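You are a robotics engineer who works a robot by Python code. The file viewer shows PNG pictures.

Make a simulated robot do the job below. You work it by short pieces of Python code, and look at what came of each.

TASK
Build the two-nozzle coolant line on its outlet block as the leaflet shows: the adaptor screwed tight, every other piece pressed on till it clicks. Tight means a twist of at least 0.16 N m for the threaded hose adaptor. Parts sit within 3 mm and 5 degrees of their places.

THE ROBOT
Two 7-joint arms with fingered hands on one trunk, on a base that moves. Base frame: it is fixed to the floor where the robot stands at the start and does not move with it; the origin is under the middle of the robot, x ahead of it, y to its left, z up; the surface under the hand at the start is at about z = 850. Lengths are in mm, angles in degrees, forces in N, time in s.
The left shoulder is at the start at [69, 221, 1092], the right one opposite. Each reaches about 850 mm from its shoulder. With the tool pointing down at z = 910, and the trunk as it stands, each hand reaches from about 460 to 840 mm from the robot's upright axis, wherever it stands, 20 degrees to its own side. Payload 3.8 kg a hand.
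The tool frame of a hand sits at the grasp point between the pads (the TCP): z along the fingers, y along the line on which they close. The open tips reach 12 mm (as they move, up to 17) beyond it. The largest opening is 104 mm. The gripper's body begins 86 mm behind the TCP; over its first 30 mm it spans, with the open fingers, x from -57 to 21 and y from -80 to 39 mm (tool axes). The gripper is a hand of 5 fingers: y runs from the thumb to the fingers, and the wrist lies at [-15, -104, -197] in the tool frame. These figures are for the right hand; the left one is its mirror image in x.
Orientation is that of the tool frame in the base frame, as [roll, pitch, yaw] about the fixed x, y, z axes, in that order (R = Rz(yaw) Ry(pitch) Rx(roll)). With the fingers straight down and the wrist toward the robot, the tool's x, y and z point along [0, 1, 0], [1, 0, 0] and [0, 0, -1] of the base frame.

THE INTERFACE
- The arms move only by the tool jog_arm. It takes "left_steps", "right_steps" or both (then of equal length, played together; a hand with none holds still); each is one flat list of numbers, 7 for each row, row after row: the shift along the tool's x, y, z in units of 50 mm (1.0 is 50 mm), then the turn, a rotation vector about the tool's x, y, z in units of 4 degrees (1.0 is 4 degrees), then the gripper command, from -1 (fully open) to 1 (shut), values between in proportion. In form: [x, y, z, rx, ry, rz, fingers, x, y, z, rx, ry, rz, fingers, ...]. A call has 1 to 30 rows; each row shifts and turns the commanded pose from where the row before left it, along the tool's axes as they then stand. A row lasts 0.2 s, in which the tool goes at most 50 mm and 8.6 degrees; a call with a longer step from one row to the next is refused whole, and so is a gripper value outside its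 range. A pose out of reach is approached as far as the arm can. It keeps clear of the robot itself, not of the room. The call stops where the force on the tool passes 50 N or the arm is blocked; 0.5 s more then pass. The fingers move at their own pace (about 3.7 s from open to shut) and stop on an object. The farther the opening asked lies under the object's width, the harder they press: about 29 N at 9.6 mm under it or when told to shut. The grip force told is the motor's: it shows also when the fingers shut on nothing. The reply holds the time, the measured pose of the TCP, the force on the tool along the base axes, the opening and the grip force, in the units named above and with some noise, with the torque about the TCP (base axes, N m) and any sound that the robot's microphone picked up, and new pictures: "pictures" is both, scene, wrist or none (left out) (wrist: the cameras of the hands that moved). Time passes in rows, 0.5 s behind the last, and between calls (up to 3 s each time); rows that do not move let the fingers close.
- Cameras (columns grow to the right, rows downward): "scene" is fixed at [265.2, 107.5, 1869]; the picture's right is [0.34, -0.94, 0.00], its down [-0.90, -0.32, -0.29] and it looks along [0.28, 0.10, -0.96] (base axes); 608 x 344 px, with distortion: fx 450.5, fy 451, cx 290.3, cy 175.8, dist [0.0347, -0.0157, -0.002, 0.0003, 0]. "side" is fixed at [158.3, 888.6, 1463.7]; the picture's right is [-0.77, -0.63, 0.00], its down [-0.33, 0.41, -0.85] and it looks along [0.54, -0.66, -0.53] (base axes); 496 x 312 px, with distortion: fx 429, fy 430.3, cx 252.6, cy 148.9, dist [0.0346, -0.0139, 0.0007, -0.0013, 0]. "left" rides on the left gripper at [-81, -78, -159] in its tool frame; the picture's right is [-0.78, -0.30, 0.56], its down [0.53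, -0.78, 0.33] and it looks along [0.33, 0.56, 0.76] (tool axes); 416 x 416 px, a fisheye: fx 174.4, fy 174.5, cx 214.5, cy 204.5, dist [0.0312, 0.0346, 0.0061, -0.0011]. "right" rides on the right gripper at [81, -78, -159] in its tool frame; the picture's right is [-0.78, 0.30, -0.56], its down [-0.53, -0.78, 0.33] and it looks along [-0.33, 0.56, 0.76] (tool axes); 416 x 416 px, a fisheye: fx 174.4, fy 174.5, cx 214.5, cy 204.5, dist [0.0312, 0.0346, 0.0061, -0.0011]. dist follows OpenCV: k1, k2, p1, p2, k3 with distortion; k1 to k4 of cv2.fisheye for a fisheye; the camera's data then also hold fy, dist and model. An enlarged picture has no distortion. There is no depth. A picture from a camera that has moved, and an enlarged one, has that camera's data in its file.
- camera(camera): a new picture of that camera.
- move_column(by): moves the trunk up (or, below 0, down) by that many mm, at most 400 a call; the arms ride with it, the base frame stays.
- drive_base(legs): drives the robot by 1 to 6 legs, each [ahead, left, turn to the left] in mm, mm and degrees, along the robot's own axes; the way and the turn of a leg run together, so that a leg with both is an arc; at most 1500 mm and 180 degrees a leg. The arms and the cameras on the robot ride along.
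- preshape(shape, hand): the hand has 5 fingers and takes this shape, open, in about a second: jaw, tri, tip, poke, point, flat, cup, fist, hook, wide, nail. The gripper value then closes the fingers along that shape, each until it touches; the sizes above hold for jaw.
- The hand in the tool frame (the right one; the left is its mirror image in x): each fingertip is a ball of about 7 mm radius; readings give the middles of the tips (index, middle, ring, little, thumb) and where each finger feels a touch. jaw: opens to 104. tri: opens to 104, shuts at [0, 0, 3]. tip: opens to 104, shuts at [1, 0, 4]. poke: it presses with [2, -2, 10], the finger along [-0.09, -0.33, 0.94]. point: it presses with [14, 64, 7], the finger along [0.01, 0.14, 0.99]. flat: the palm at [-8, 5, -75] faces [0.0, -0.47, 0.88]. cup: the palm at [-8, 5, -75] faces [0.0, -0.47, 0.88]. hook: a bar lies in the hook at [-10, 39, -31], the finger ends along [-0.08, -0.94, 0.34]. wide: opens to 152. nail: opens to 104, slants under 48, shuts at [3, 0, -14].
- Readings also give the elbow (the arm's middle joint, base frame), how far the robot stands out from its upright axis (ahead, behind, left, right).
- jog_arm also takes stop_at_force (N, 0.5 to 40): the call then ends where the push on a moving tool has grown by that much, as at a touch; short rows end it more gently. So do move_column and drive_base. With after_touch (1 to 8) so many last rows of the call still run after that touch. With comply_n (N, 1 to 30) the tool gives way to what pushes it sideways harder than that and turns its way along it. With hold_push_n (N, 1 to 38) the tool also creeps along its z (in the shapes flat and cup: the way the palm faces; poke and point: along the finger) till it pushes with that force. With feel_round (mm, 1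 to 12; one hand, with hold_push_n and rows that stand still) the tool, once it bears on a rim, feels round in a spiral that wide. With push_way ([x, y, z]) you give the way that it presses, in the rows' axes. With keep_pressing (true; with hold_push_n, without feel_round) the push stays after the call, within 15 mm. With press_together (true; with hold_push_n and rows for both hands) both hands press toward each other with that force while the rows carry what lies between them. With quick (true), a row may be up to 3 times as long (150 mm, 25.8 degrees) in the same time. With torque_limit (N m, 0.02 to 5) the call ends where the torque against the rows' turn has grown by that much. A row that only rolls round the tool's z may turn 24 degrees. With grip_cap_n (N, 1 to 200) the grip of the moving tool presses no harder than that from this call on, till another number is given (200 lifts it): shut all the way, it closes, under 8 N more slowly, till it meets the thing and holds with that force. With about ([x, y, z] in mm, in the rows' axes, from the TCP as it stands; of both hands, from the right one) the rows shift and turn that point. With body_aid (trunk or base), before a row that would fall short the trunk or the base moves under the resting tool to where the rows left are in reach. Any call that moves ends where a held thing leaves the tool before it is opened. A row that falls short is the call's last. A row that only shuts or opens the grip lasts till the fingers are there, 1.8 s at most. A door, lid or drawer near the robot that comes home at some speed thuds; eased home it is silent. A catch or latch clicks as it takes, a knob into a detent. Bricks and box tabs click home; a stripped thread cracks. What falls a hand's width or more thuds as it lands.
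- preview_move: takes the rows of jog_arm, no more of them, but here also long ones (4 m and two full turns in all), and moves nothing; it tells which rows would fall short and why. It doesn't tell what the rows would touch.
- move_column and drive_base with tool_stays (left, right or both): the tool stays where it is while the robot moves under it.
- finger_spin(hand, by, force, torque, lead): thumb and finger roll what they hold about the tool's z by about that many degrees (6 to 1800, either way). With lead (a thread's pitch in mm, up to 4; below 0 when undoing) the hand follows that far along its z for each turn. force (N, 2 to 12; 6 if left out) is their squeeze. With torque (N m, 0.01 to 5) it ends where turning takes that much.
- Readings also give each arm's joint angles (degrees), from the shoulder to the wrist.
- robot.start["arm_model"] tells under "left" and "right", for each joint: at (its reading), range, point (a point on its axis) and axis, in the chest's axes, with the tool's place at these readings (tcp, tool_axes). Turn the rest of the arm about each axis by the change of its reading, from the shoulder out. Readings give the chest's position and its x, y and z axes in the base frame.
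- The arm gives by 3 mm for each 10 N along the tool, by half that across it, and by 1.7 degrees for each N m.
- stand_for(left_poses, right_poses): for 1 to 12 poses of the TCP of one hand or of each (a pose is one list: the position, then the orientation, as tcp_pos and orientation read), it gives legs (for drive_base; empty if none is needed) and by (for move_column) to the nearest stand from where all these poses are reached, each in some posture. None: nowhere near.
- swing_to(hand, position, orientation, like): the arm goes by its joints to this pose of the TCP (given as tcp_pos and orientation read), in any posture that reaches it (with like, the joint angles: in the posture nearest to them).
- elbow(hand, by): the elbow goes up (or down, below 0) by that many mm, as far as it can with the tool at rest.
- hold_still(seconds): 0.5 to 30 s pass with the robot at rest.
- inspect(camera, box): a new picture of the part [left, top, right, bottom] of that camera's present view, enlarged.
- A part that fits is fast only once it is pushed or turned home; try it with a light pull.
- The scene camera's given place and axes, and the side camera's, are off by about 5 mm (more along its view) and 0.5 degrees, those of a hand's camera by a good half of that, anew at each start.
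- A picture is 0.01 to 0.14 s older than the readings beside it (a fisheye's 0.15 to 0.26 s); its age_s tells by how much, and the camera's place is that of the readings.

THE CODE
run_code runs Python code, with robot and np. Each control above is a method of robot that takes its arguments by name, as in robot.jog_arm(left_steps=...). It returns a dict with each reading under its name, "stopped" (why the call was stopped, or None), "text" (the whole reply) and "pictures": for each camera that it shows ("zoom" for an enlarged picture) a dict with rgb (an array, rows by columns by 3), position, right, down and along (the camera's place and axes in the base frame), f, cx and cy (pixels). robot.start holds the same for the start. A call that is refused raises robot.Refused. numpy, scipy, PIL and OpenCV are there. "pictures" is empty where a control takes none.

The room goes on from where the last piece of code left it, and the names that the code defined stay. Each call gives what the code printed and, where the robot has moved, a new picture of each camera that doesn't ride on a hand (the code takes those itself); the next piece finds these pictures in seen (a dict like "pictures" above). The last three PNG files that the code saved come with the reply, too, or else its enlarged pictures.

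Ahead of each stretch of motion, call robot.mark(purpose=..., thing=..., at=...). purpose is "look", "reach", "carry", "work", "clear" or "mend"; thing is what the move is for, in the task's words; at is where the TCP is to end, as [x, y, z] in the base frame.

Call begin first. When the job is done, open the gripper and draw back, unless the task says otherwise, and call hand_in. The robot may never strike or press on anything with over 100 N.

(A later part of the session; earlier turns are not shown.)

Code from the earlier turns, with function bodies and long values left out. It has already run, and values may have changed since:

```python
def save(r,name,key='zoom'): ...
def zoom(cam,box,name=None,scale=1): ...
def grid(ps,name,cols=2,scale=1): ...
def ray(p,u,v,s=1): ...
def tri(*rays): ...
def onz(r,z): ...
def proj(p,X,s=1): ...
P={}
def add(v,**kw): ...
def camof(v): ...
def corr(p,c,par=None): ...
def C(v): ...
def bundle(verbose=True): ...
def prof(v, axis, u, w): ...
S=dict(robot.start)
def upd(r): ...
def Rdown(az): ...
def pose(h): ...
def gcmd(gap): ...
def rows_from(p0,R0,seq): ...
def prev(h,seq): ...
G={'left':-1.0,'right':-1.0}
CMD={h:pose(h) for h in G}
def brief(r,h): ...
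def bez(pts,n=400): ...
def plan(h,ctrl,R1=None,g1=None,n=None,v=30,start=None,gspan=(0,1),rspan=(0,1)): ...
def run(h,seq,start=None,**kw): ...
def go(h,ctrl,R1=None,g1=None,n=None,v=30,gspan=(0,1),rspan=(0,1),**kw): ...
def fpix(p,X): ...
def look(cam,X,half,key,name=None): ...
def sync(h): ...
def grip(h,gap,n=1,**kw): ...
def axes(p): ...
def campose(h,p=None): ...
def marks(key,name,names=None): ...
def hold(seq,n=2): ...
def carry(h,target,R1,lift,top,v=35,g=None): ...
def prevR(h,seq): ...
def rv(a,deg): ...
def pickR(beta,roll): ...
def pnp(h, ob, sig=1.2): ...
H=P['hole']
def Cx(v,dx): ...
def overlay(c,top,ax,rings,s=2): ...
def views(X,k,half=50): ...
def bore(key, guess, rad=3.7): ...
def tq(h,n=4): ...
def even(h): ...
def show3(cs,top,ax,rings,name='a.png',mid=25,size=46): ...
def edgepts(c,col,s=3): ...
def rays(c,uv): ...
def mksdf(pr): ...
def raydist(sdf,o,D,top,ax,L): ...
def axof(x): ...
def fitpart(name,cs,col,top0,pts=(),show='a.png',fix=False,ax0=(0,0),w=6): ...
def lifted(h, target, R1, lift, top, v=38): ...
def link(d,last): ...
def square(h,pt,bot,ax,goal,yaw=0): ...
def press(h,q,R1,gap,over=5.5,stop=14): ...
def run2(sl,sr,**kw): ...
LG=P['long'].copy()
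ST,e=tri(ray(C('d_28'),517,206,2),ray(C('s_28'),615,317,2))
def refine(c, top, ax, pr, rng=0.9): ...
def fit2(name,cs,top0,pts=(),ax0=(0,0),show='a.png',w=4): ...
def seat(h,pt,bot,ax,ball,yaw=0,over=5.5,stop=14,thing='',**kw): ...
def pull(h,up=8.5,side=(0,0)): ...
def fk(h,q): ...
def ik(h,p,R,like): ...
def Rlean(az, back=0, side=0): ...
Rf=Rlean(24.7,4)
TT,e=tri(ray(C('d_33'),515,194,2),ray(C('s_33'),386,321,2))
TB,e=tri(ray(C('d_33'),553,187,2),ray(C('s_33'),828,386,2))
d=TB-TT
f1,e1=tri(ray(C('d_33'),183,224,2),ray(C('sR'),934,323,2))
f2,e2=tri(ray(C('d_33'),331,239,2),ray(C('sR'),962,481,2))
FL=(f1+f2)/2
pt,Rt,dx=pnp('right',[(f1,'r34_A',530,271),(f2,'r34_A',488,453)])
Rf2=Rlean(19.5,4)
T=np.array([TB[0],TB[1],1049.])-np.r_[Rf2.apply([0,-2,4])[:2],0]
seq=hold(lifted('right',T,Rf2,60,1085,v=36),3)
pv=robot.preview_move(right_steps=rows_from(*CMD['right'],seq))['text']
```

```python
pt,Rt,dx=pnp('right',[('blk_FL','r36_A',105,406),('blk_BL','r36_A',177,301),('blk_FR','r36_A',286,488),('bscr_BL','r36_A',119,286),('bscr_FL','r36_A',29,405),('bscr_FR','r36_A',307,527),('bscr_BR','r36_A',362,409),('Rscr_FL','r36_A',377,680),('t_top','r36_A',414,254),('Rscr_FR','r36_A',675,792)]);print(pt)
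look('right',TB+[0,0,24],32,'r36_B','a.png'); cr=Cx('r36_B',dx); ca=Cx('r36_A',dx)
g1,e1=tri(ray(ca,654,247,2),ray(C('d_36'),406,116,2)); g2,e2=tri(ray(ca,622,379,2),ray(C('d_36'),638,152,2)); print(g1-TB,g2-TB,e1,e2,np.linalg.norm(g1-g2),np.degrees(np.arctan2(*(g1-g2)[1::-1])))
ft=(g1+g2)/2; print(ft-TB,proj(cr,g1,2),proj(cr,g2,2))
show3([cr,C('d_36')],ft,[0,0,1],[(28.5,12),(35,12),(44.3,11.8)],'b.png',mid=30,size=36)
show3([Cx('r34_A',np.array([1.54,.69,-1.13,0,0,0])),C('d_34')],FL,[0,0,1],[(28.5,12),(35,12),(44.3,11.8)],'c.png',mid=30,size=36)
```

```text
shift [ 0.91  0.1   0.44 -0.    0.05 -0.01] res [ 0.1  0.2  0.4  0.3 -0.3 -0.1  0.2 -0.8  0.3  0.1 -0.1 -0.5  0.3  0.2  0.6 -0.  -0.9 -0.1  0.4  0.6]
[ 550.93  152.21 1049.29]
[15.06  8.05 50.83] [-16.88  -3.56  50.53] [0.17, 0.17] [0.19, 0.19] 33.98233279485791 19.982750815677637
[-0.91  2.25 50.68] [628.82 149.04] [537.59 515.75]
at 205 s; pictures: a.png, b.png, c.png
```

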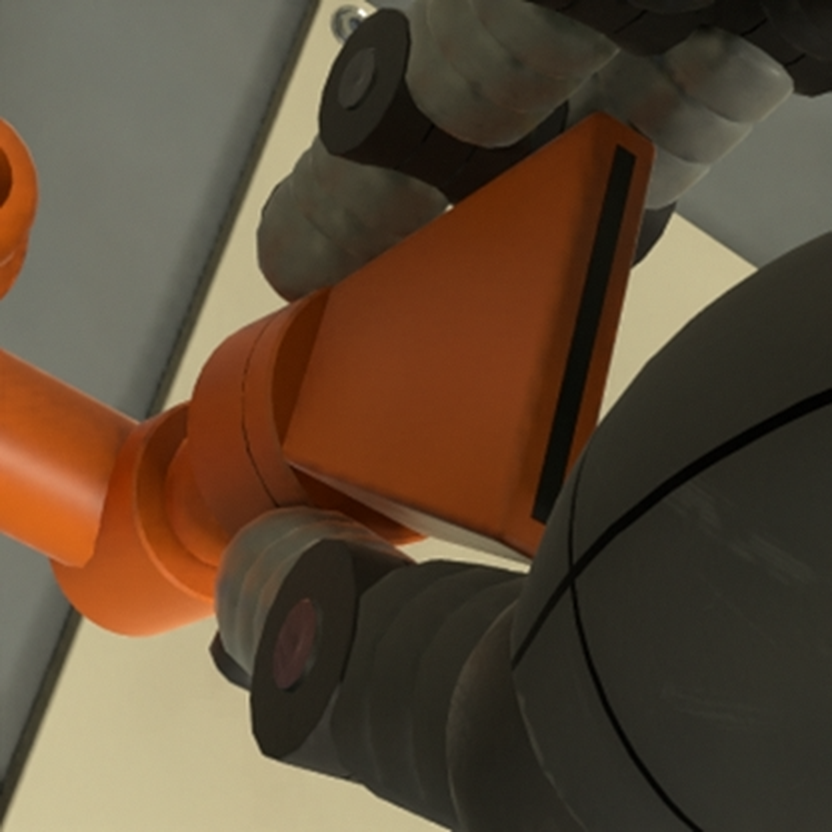

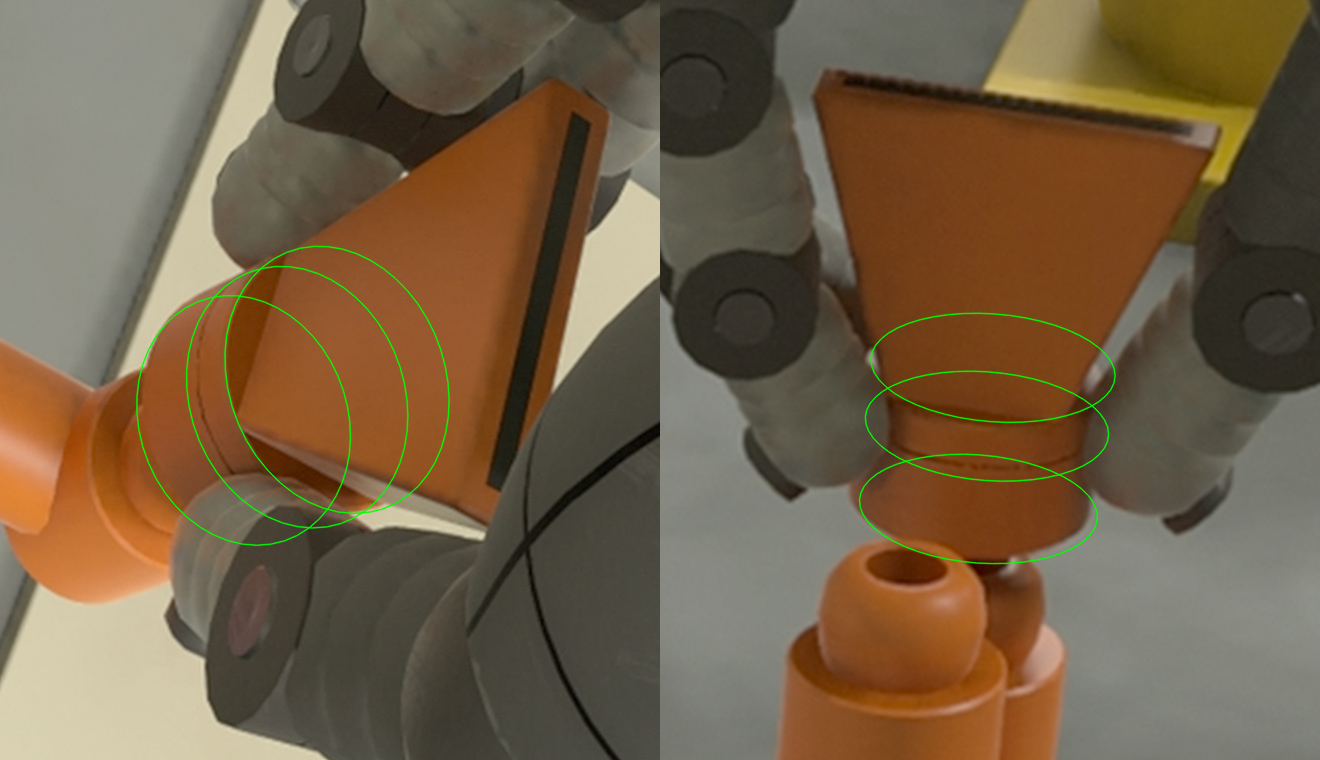

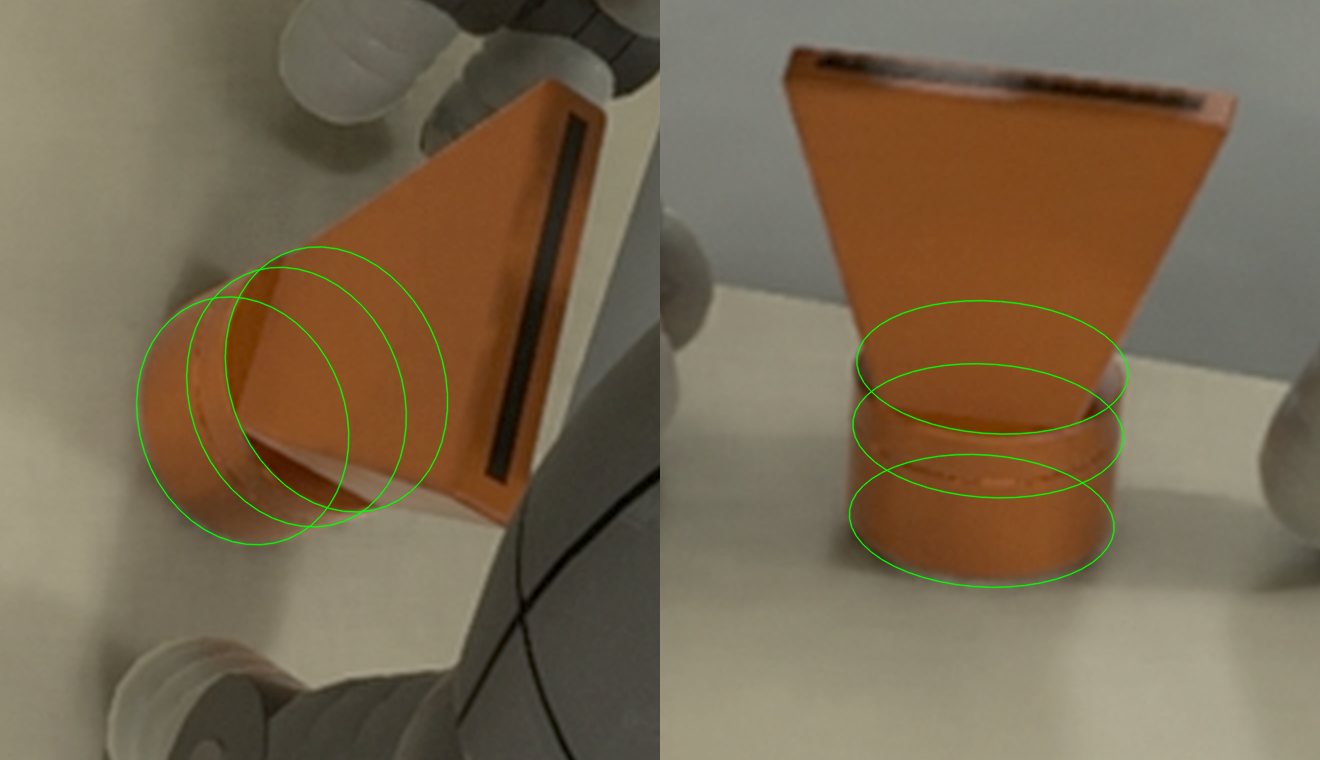

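```python
fb=ft+[0.65,0.3,-44.3]; ax=(ft-fb)/np.linalg.norm(ft-fb)
r=seat('right',pt,fb,ax,TB,-0.2,thing='flat nozzle',grip_cap_n=14); print(S['right_fingertips'],campose('right')[0])
look('right',TB+[0,0,10],45,'r37_A','a.png')
look('side',TB+[0,0,10],22,'d_37','b.png');look('left',TB+[0,0,10],30,'l37_A','c.png')
print(proj(C('d_37'),TT,2),proj(C('d_37'),TB+[0,0,34.3],2))
```

```text
t 209.0 stop None | tcp_pos=[550.9, 149.0, 1034.8] orientation=[176.4, -0.1, 109.1] ft_force=[0.1, -0.8, 12.4] wrist_torque=[-0.01, 0.01, 0.0] finger_gap=15.6 gripper_force=14.0
    right_touch: [[6.3, 8.4, 4.2], [-6.2, 8.1, 4.6], -, -, [-0.3, -13.1, 3.1]]
    right joints allow a turn about the tool's z of: [60.0, -40.0]
[[8.5, 11.8, 4.7], [-9.1, 12.1, 3.5], [-25.3, -4.0, -66.2], [-36.9, -5.0, -70.9], [-1.6, -18.1, 2.3]] [ 551.28  147.15 1034.55]
[454.79 383.69] [520.5  170.24]
at 209 s; pictures: scene, side, a.png, b.png, c.png
```

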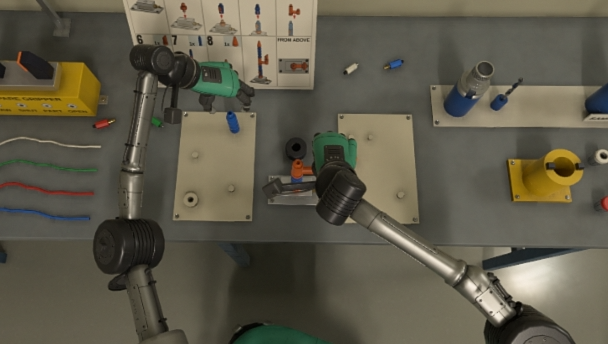

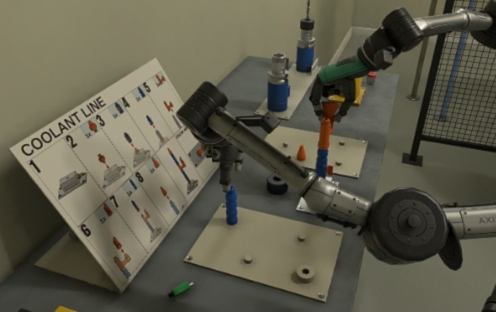

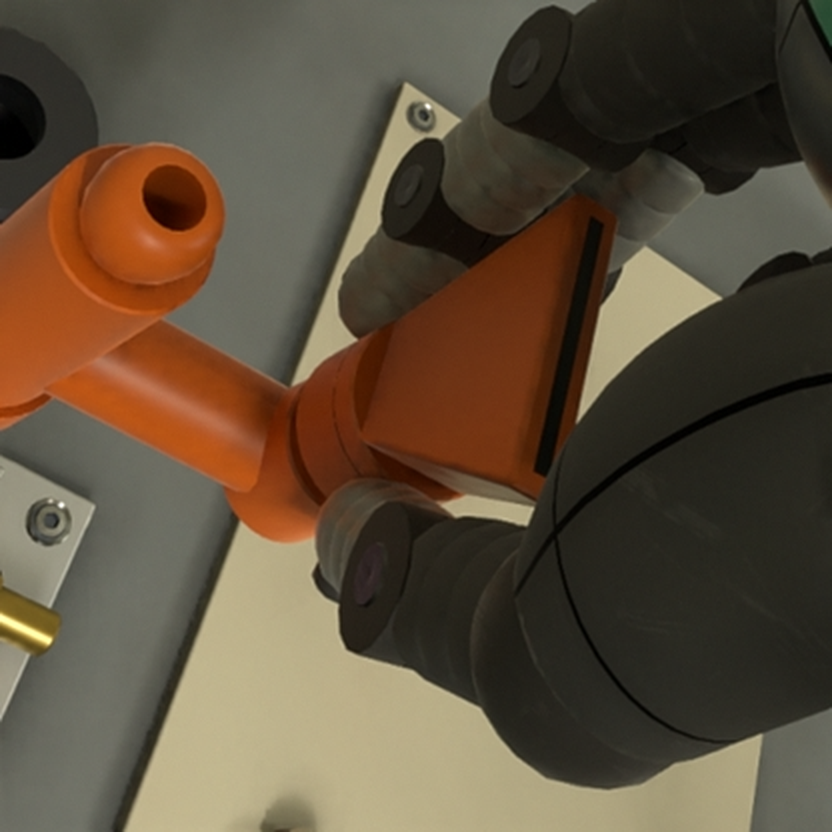

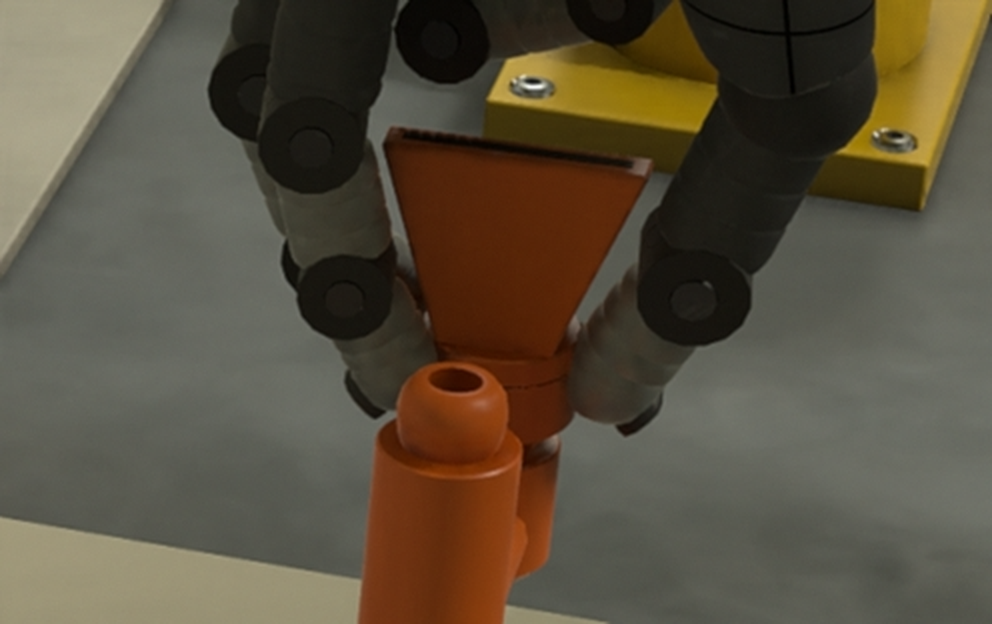

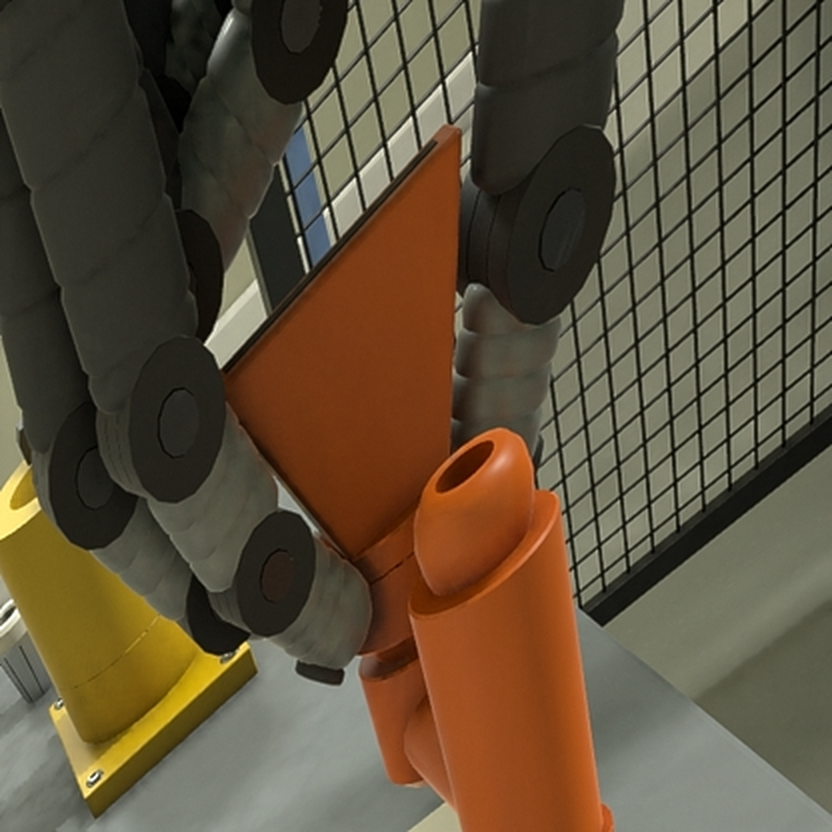

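```python
p,R=CMD['right']
r=run('right',hold([(p-[0,0,z],R,G['right']) for z in (0.8,1.6,2.4,3.2,4)],1),stop_at_force=12,grip_cap_n=17); print(S['right_fingertips'],campose('right')[0])
look('right',TB+[0,0,10],45,'r37_A','a.png')
look('side',TB+[0,0,10],22,'d_37','b.png');look('left',TB+[0,0,10],30,'l37_A','c.png')
print(proj(C('d_37'),TT,2),proj(C('d_37'),TB+[0,0,34.3],2))
```

```text
t 210.6 stop None | tcp_pos=[550.8, 149.1, 1033.2] orientation=[176.4, -0.1, 109.0] ft_force=[0.5, -0.7, 16.5] wrist_torque=[-0.01, 0.01, -0.02] finger_gap=15.8 gripper_force=17.0
    right_touch: [[6.7, 7.1, 3.1], [-6.6, 7.9, 3.3], -, -, [0.4, -14.5, 1.4]]
    right joints allow a turn about the tool's z of: [60.0, -40.0]
[[8.5, 10.6, 2.3], [-9.2, 10.8, 2.3], [-25.3, -4.0, -66.2], [-36.9, -5.0, -70.9], [-1.1, -18.6, 1.7]] [ 551.24  148.52 1033.33]
[454.79 383.69] [520.5  170.24]
at 211 s; pictures: scene, side, a.png, b.png, c.png
```

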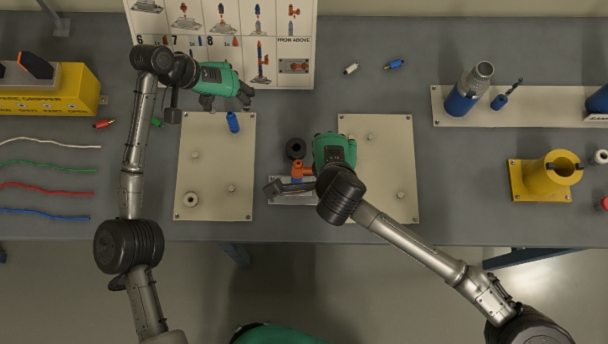

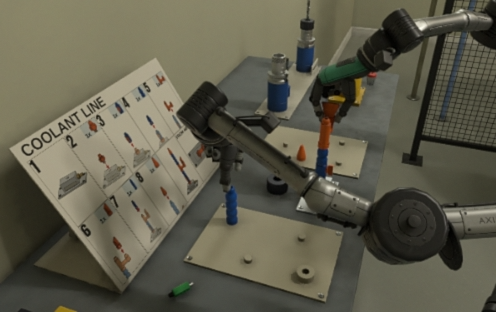

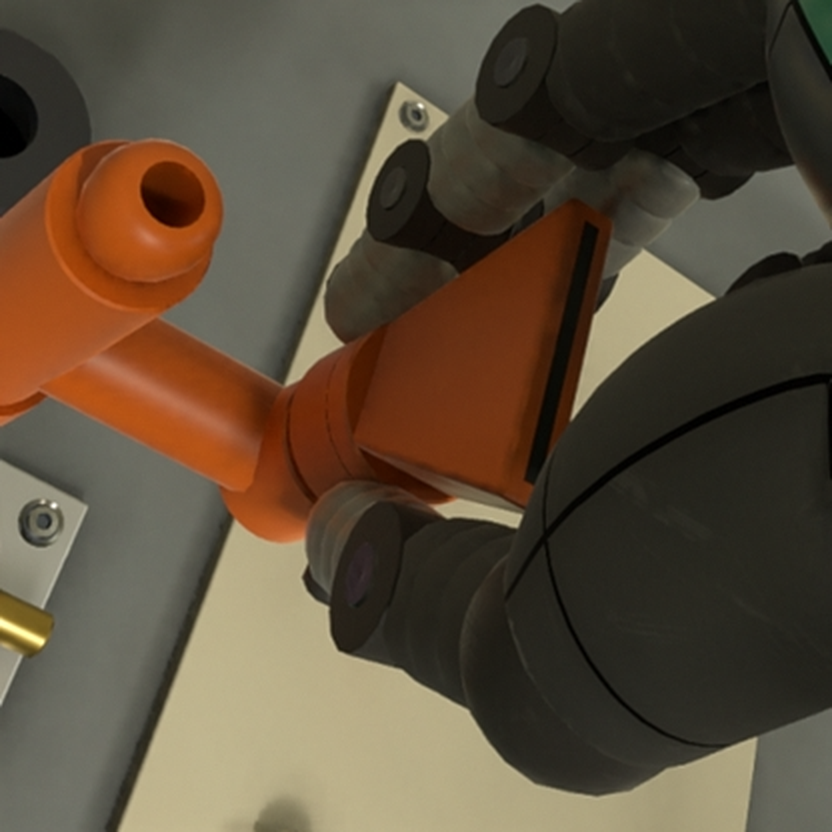

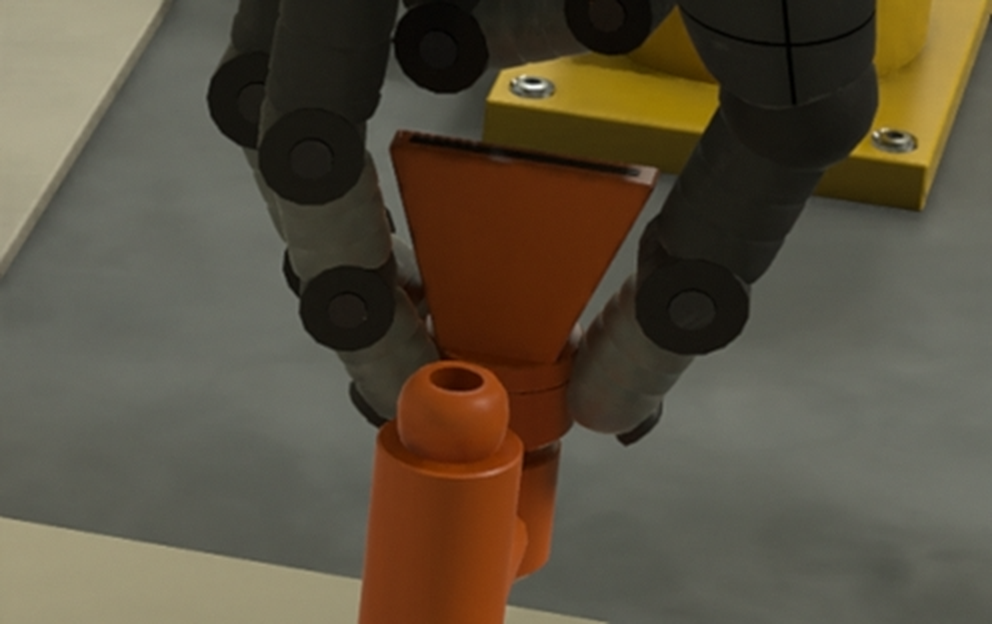

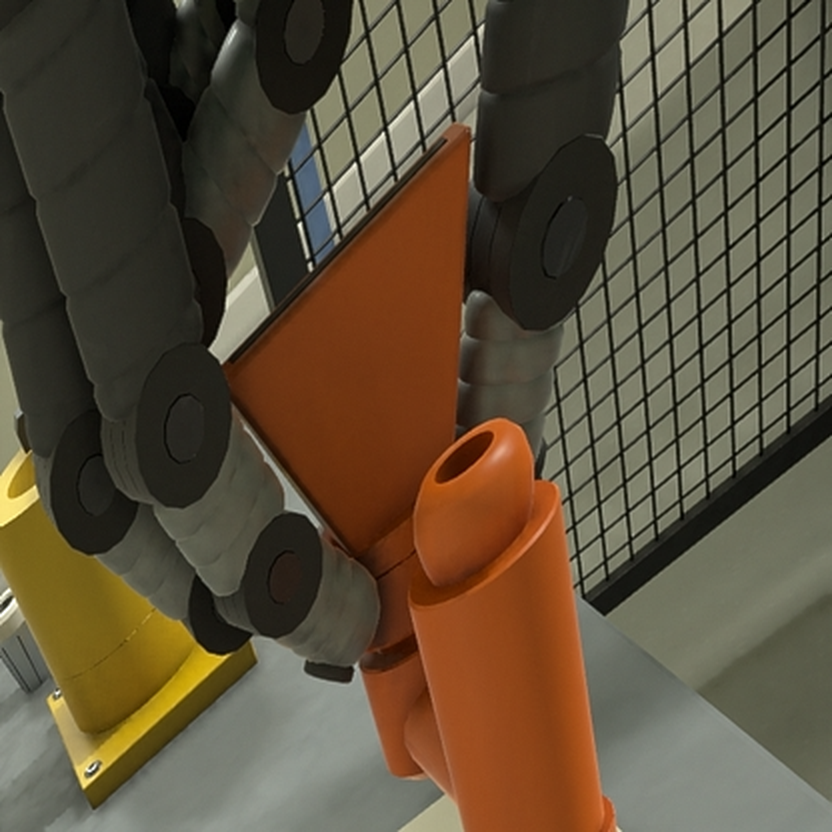

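```python
look('scene',TT+[5,-15,-10],16,'s_37','a.png')
look('right',TB+[-5,10,-20],75,'r37_B');marks('r37_B','b.png',['blk_FL','blk_FR','blk_BL','blk_BR','bscr_FL','bscr_FR','bscr_BL','bscr_BR','t_top','Rscr_FL','Rscr_FR','Rscr_BL'])
print(proj(C('s_37'),TT,2))
```

```text
r37_B blk_FL 80.1 418.4
r37_B blk_BL 155.3 308.1
r37_B blk_BR 325.6 395.0
r37_B blk_FR 272.3 503.8
r37_B bscr_BL 93.8 292.3
r37_B bscr_FL 0.1 418.3
r37_B bscr_FR 294.7 544.7
r37_B Rscr_BL 548.8 205.6
r37_B Rscr_FL 371.1 704.7
r37_B Rscr_FR 681.9 818.9
r37_B bscr_BR 351.0 421.9
r37_B t_top 411.3 243.4
[441.9  317.33]
at 211 s; pictures: a.png, b.png
```

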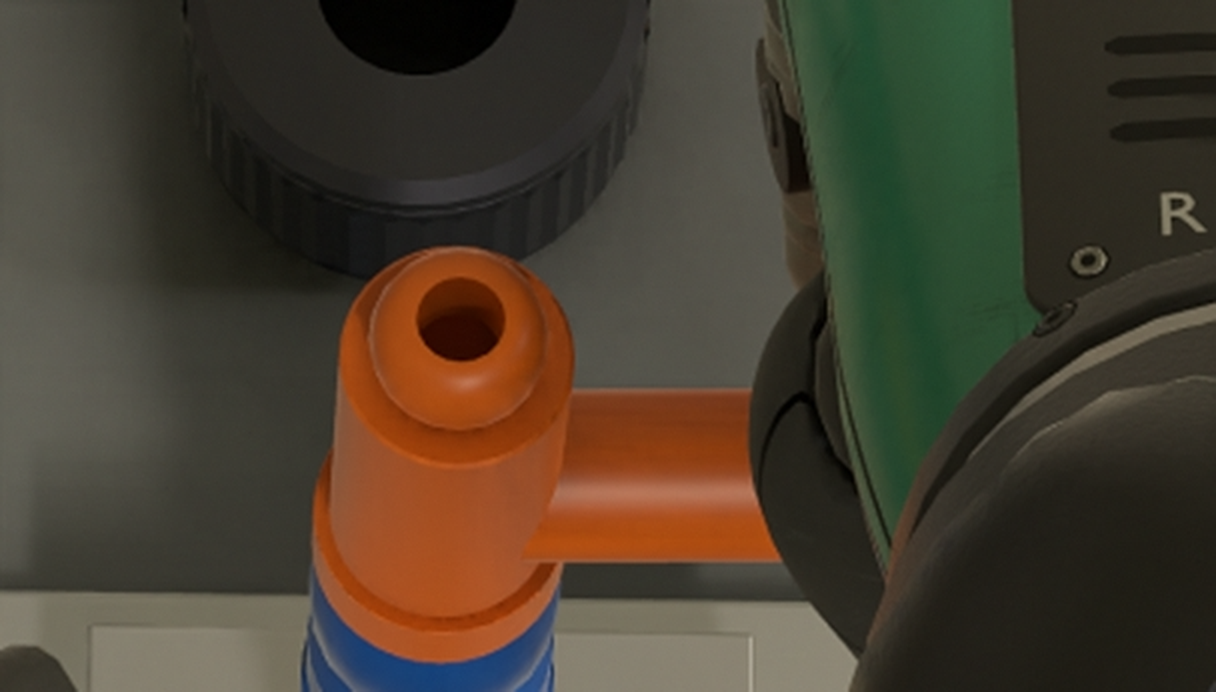

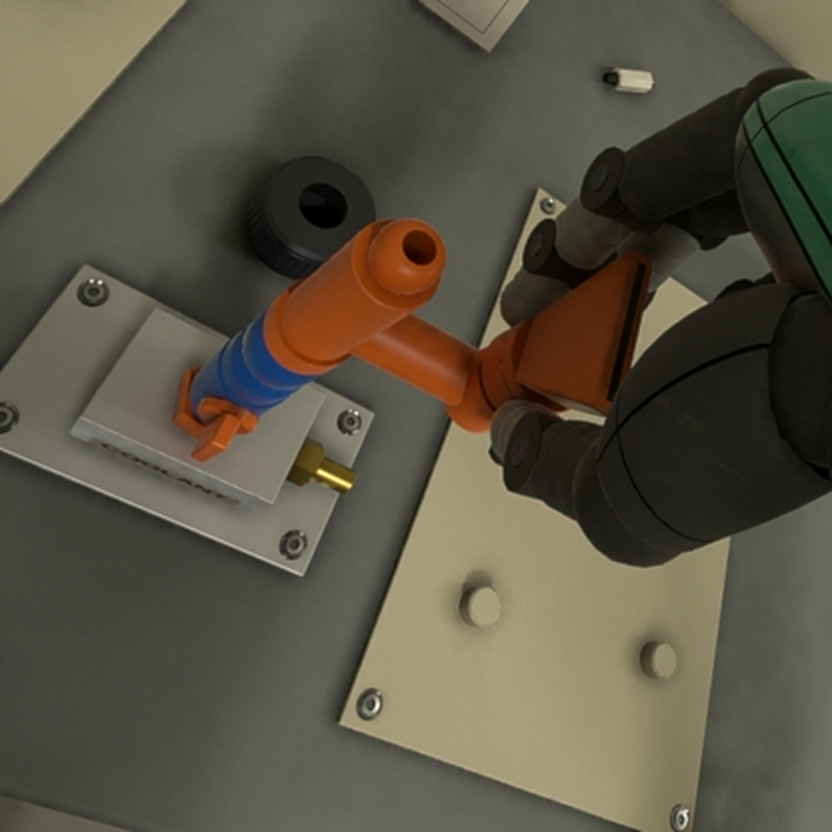

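```python
pt,Rt,dx=pnp('right',[('blk_FL','r37_B',79,418),('blk_BL','r37_B',155,308),('blk_FR','r37_B',272,503),('bscr_BL','r37_B',93,292),('bscr_FR','r37_B',294,544),('bscr_BR','r37_B',350,422),('Rscr_FL','r37_B',370,704),('Rscr_BL','r37_B',548,206),('Rscr_FR','r37_B',681,818)]);print(pt)
ca=Cx('r37_A',dx)
t2,e=tri(ray(ca,172,194,2),ray(C('s_37'),461,320,2),ray(C('d_37'),457,378,2)); print(t2-TT,e)
g1,e1=tri(ray(ca,592,224,2),ray(C('d_37'),411,137,2)); g2,e2=tri(ray(ca,531,482,2),ray(C('d_37'),641,175,2)); print(g1-TB,g2-TB,e1,e2,np.linalg.norm(g1-g2),np.degrees(np.arctan2(*(g1-g2)[1::-1])))
ft=(g1+g2)/2; print(ft-TB)
show3([ca,C('d_37')],ft,[0,0,1],[(28.5,12),(44.3,11.8)],'a.png',mid=30,size=36)
```

```text
shift [-0.07 -0.25  0.44  0.    0.01 -0.  ] res [ 0.5 -0.  -0.4 -0.1 -0.5  0.3  0.2  0.1 -0.1  0.2  0.2 -0.4  0.2  0.   0.1 -0.5 -0.1  0.2]
[ 551.17  148.27 1033.77]
[ 0.58 -1.81  0.13] [0.32, 0.32, 0.13]
[16.27  4.71 36.77] [-15.71  -7.25  35.92] [0.13, 0.13] [0.3, 0.3] 34.15766050414864 20.51192795217877
[ 0.28 -1.27 36.35]
at 211 s; pictures: a.png
```

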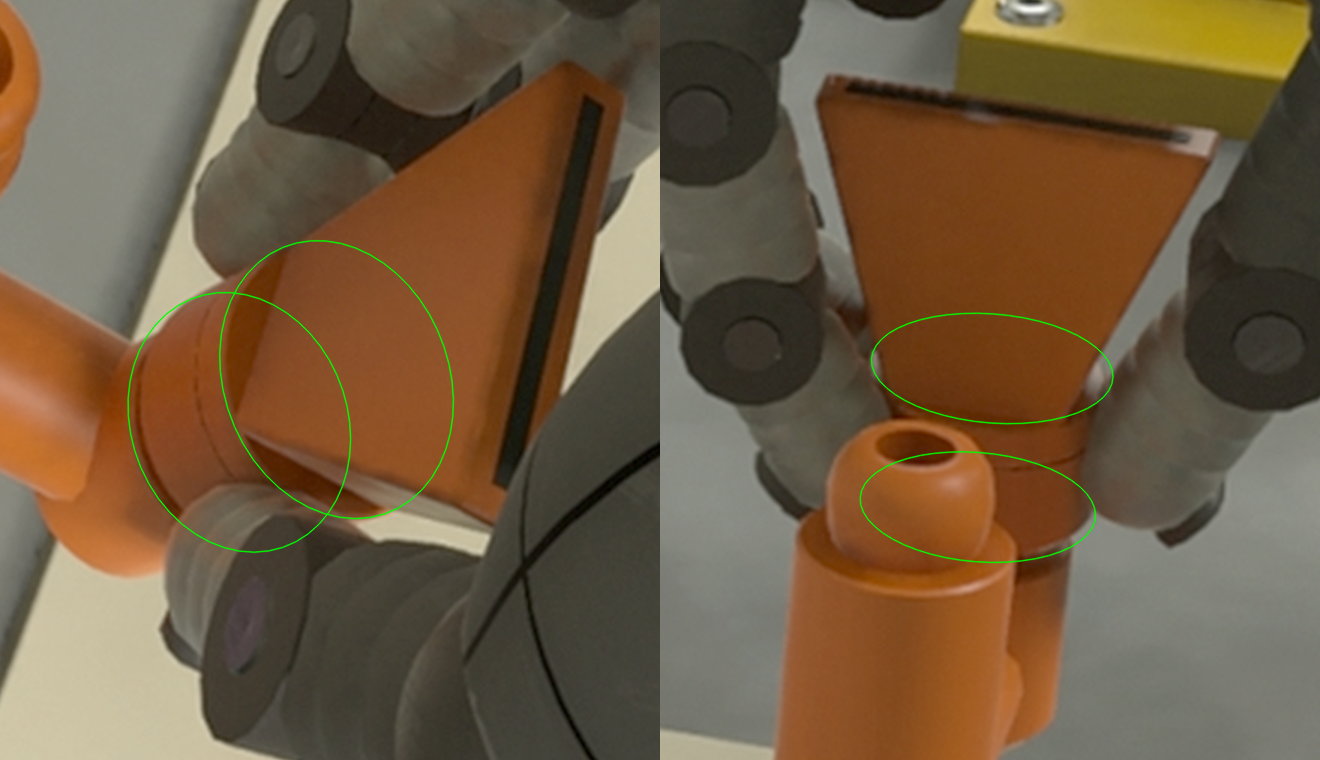

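```python
p,R=CMD['right']
r=run('right',hold([(p+np.array([0.1,-0.15,-1])*z,R,G['right']) for z in (0.8,1.6,2.4,3.2,4)],1),stop_at_force=10); print(S['right_fingertips'],campose('right')[0])
look('right',TB+[0,0,10],45,'r38_A','a.png')
look('side',TB+[0,0,10],22,'d_38','b.png');look('left',TB+[0,0,-30],50,'l38_A','c.png')
print(proj(C('d_38'),TT,2),proj(C('d_38'),TB+[0,0,34.3],2))
```

```text
t 212.0 stop None | tcp_pos=[551.0, 148.1, 1029.4] orientation=[176.4, -0.2, 109.0] ft_force=[1.5, -1.0, 17.7] wrist_torque=[-0.03, 0.05, -0.01] finger_gap=15.5 gripper_force=16.8
    right_touch: [[7.0, 7.9, 2.7], [-7.4, 7.4, 2.7], -, -, [-0.2, -14.3, 2.7]]
    right joints allow a turn about the tool's z of: [60.0, -40.0]
    heard: snap
[[9.5, 11.2, 4.6], [-9.2, 12.2, 4.0], [-25.3, -4.0, -66.2], [-36.9, -5.0, -70.9], [0.0, -18.5, 2.6]] [ 550.72  146.9  1030.19]
[454.79 383.69] [520.5  170.24]
at 212 s; pictures: scene, side, a.png, b.png, c.png
```

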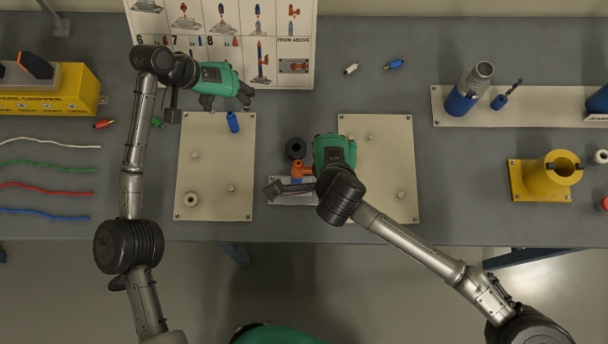

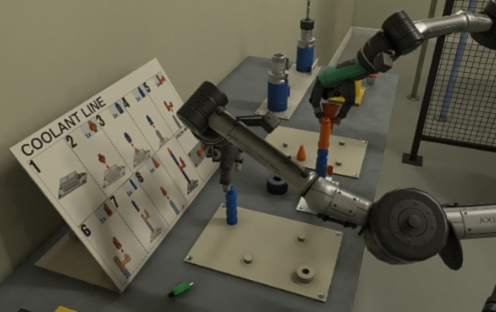

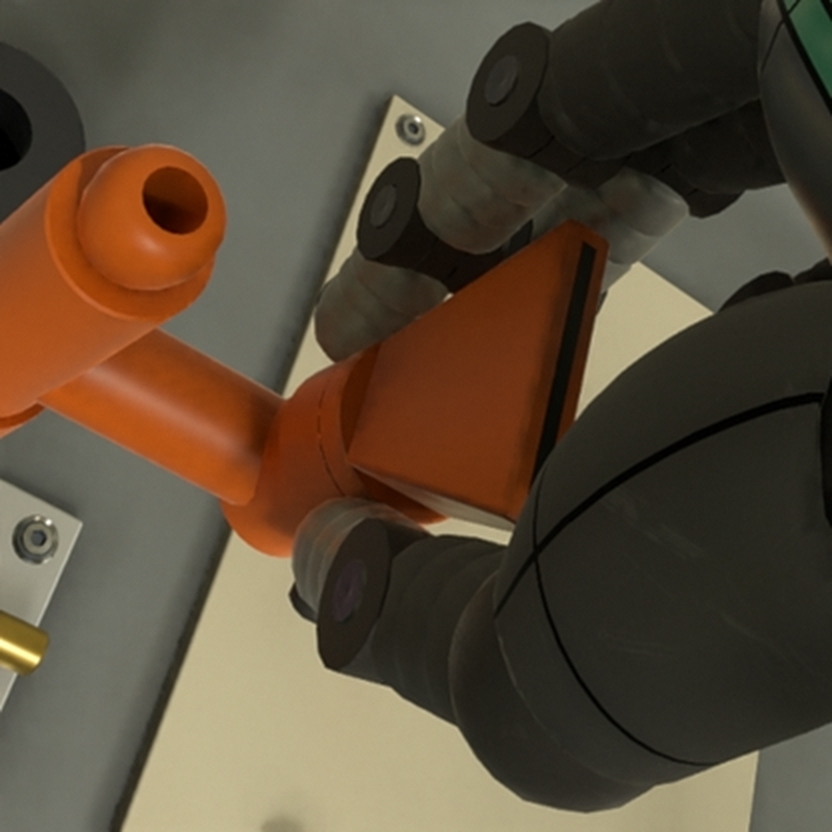

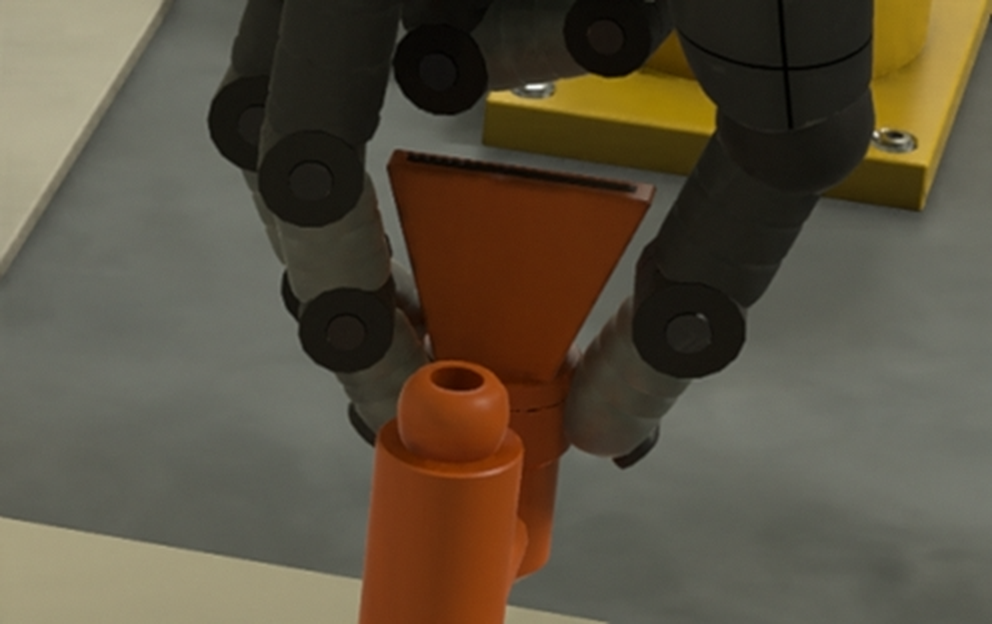

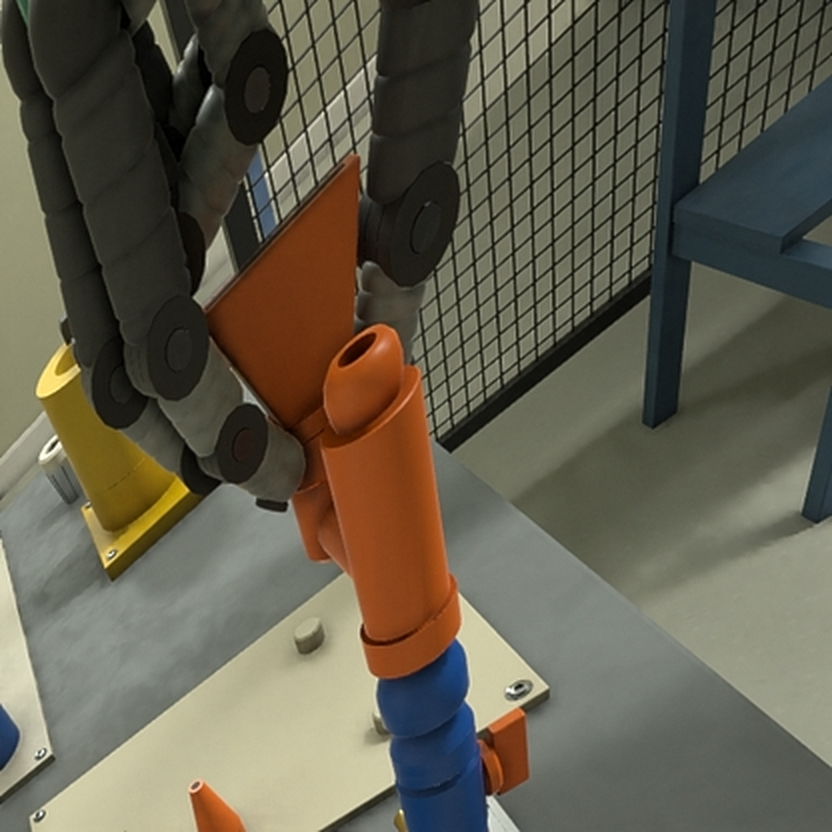

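```python
ok=pull('right',13.5,(-0.2,0.6)); print(ok)
CO=P['cone'].copy()
if ok:
    robot.mark(purpose='clear',thing='flat nozzle',at=[551,149,1090])
    r=grip('right',56); print(S['right_fingertips'])
STK=np.array([[H[0],H[1],z] for z in range(890,1131,10)]+[TB+[0,0,z] for z in range(-30,31,10)]+[TB+[s*14,s*5,28] for s in(-1,1)])
def clear(h,q,R_,stk=STK):
    m=1 if h=='right' else -1
    bodies=[((88*m,-90,-176),34),((45*m,-92,-178),15),((-15*m,-104,-197),48),((-15*m,-70,-150),45),((-15*m,-30,-105),45)]
    return round(min(np.linalg.norm(stk-(q+R_.apply(b)),axis=1).min()-r_-12 for b,r_ in bodies))
for az,sd in((30,14),(38,12),(45,8),(45,12),(55,5)):
    Rc=Rlean(az,0,sd); print(az,sd,[clear('right',np.array([CO[0],CO[1],z]),Rc) for z in(870,900,930)],end=' ')
    prevR('right',[(np.array([551,149,1090.]),CMD['right'][1]),(np.array([CO[0],CO[1],1080]),Rc),(np.array([CO[0],CO[1],870]),Rc),(np.array([CO[0],CO[1],1100]),Rc),(np.array([H[0],H[1],1175]),Rc),(np.array([H[0],H[1],1125]),Rc)])
look('side',TB+[0,0,10],22,'d_39','b.png'); print(proj(C('d_39'),TT,2),proj(C('d_39'),TB+[0,0,34.3],2))
```

```text
t 213.3 stop None | tcp_pos=[551.1, 150.5, 1032.0] orientation=[176.8, 0.0, 109.1] ft_force=[0.3, 0.4, -0.4] wrist_torque=[0.01, 0.03, 0.04] finger_gap=15.1 gripper_force=12.2
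    left_mean force: [-0.05, 0.08, -0.29]
    right_mean force: [-0.3, -0.19, -0.18]
    right_touch: [[4.9, 8.9, 3.7], [-6.3, 7.8, 4.2], -, -, [-0.1, -13.5, 3.8]]
    right joints allow a turn about the tool's z of: [60.0, -40.0]
False
30 14 [15, 24, 44] every row is in reach
38 12 [22, 31, 48] every row is in reach
45 8 [24, 31, 47] right hand would fall short: row 2, 3, 4, 5 (row 2: joint 7 at its end (1 is at the shoulder); short by 14.0 mm and 3.0 degrees; another posture of the arm reaches the last pose; with body_aid the robot looks for a place from which the rows are in reach)
45 12 [35, 42, 58] right hand would fall short: row 2, 3, 4, 5 (row 2: joint 7 at its end (1 is at the shoulder); short by 15.0 mm and 4.0 degrees; another posture of the arm reaches the last pose; with body_aid the robot looks for a place from which the rows are in reach)
55 5 [37, 42, 55] right hand would fall short: row 2, 3, 4, 5 (row 2: joint 7 at its end (1 is at the shoulder); short by 31.0 mm and 10.0 degrees; another posture of the arm reaches the last pose; with body_aid the robot looks for a place from which the rows are in reach)
[454.79 383.69] [520.5  170.24]
at 213 s; pictures: scene, side, b.png
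```

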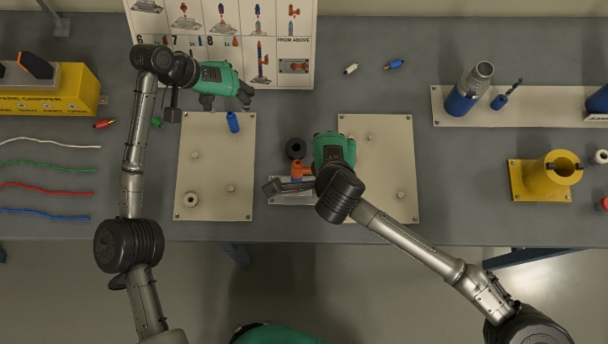

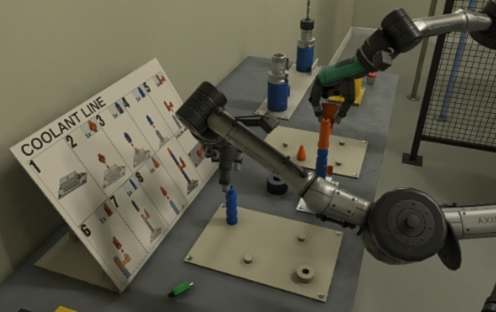

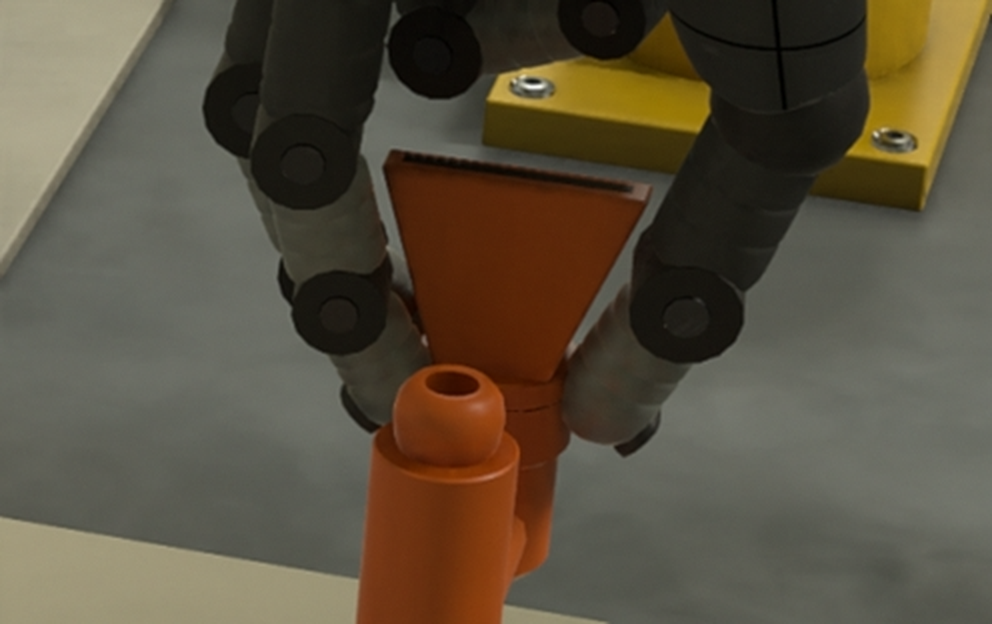

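```python
ok=pull('right',3.0); print(ok)
if ok:
    robot.mark(purpose='clear',thing='flat nozzle',at=[551,149,1090])
    r=grip('right',56); print(S['right_fingertips'])
if ok and r['right_finger_gap']>52:
    CMD['right']=((pose('right')[0]+campose('right')[0])/2+[0.5,0,0],CMD['right'][1])
    Rc=Rlean(36,0,12)
    sr=lifted('right',(CO[0],CO[1],935),Rc,55,1110,v=36); n=len(sr)
    sr=[(q,R_,gcmd(56-16*np.clip((i-6)/6,0,1))) for i,(q,R_,_) in enumerate(sr)]
    print([clear('right',q,R_,STK[STK[:,2]<1063]) for q,R_,_ in sr],[(round(float(np.hypot(*(q-TB)[:2]))),round(q[2]-13-1062)) for q,_,_ in sr])
    look('left',LG+[0,0,-10],60,'l40_A');marks('l40_A','a.png')
```

```text
t 214.6 stop None | tcp_pos=[552.4, 149.8, 1033.3] orientation=[176.8, 0.0, 109.1] ft_force=[-0.8, 1.5, -6.6] wrist_torque=[0.02, 0.01, 0.04] finger_gap=14.3 gripper_force=16.8
    left_mean force: [0.12, 0.0, 0.28]
    right_mean force: [-0.42, 1.39, -5.49]
    right_touch: [[5.8, 7.9, 4.1], [-5.0, 8.2, 4.1], -, -, [0.0, -15.0, 2.8]]
    right joints allow a turn about the tool's z of: [60.0, -40.0]
True
t 217.8 stop None | tcp_pos=[552.0, 149.7, 1032.9] orientation=[176.8, -0.1, 109.1] ft_force=[-0.5, -0.2, 0.6] wrist_torque=[0.0, 0.0, 0.03] finger_gap=55.8 gripper_force=0.1
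    left_mean force: [-0.22, 0.07, -0.01]
    right_mean force: [0.16, 0.3, -0.55]
    right joints allow a turn about the tool's z of: [60.0, -40.0]
[[9.6, 34.6, 4.4], [-8.8, 34.8, 3.5], [-25.1, -7.0, -55.8], [-35.7, -8.3, -62.7], [-0.1, -36.4, 2.9]]
[31, 44, 63, 88, 101, 106, 108, 98, 85, 78, 73, 59, 52, 49] [(1, -38), (1, -25), (1, -5), (2, 20), (27, 31), (59, 28), (89, 13), (105, -16), (111, -48), (113, -77), (113, -103), (113, -122), (113, -135), (113, -140)]
l40_A short 586.6 617.7
l40_A long 372.1 369.5
l40_A Lscr_BR 389.1 323.0
at 218 s; pictures: scene, side, a.png
```

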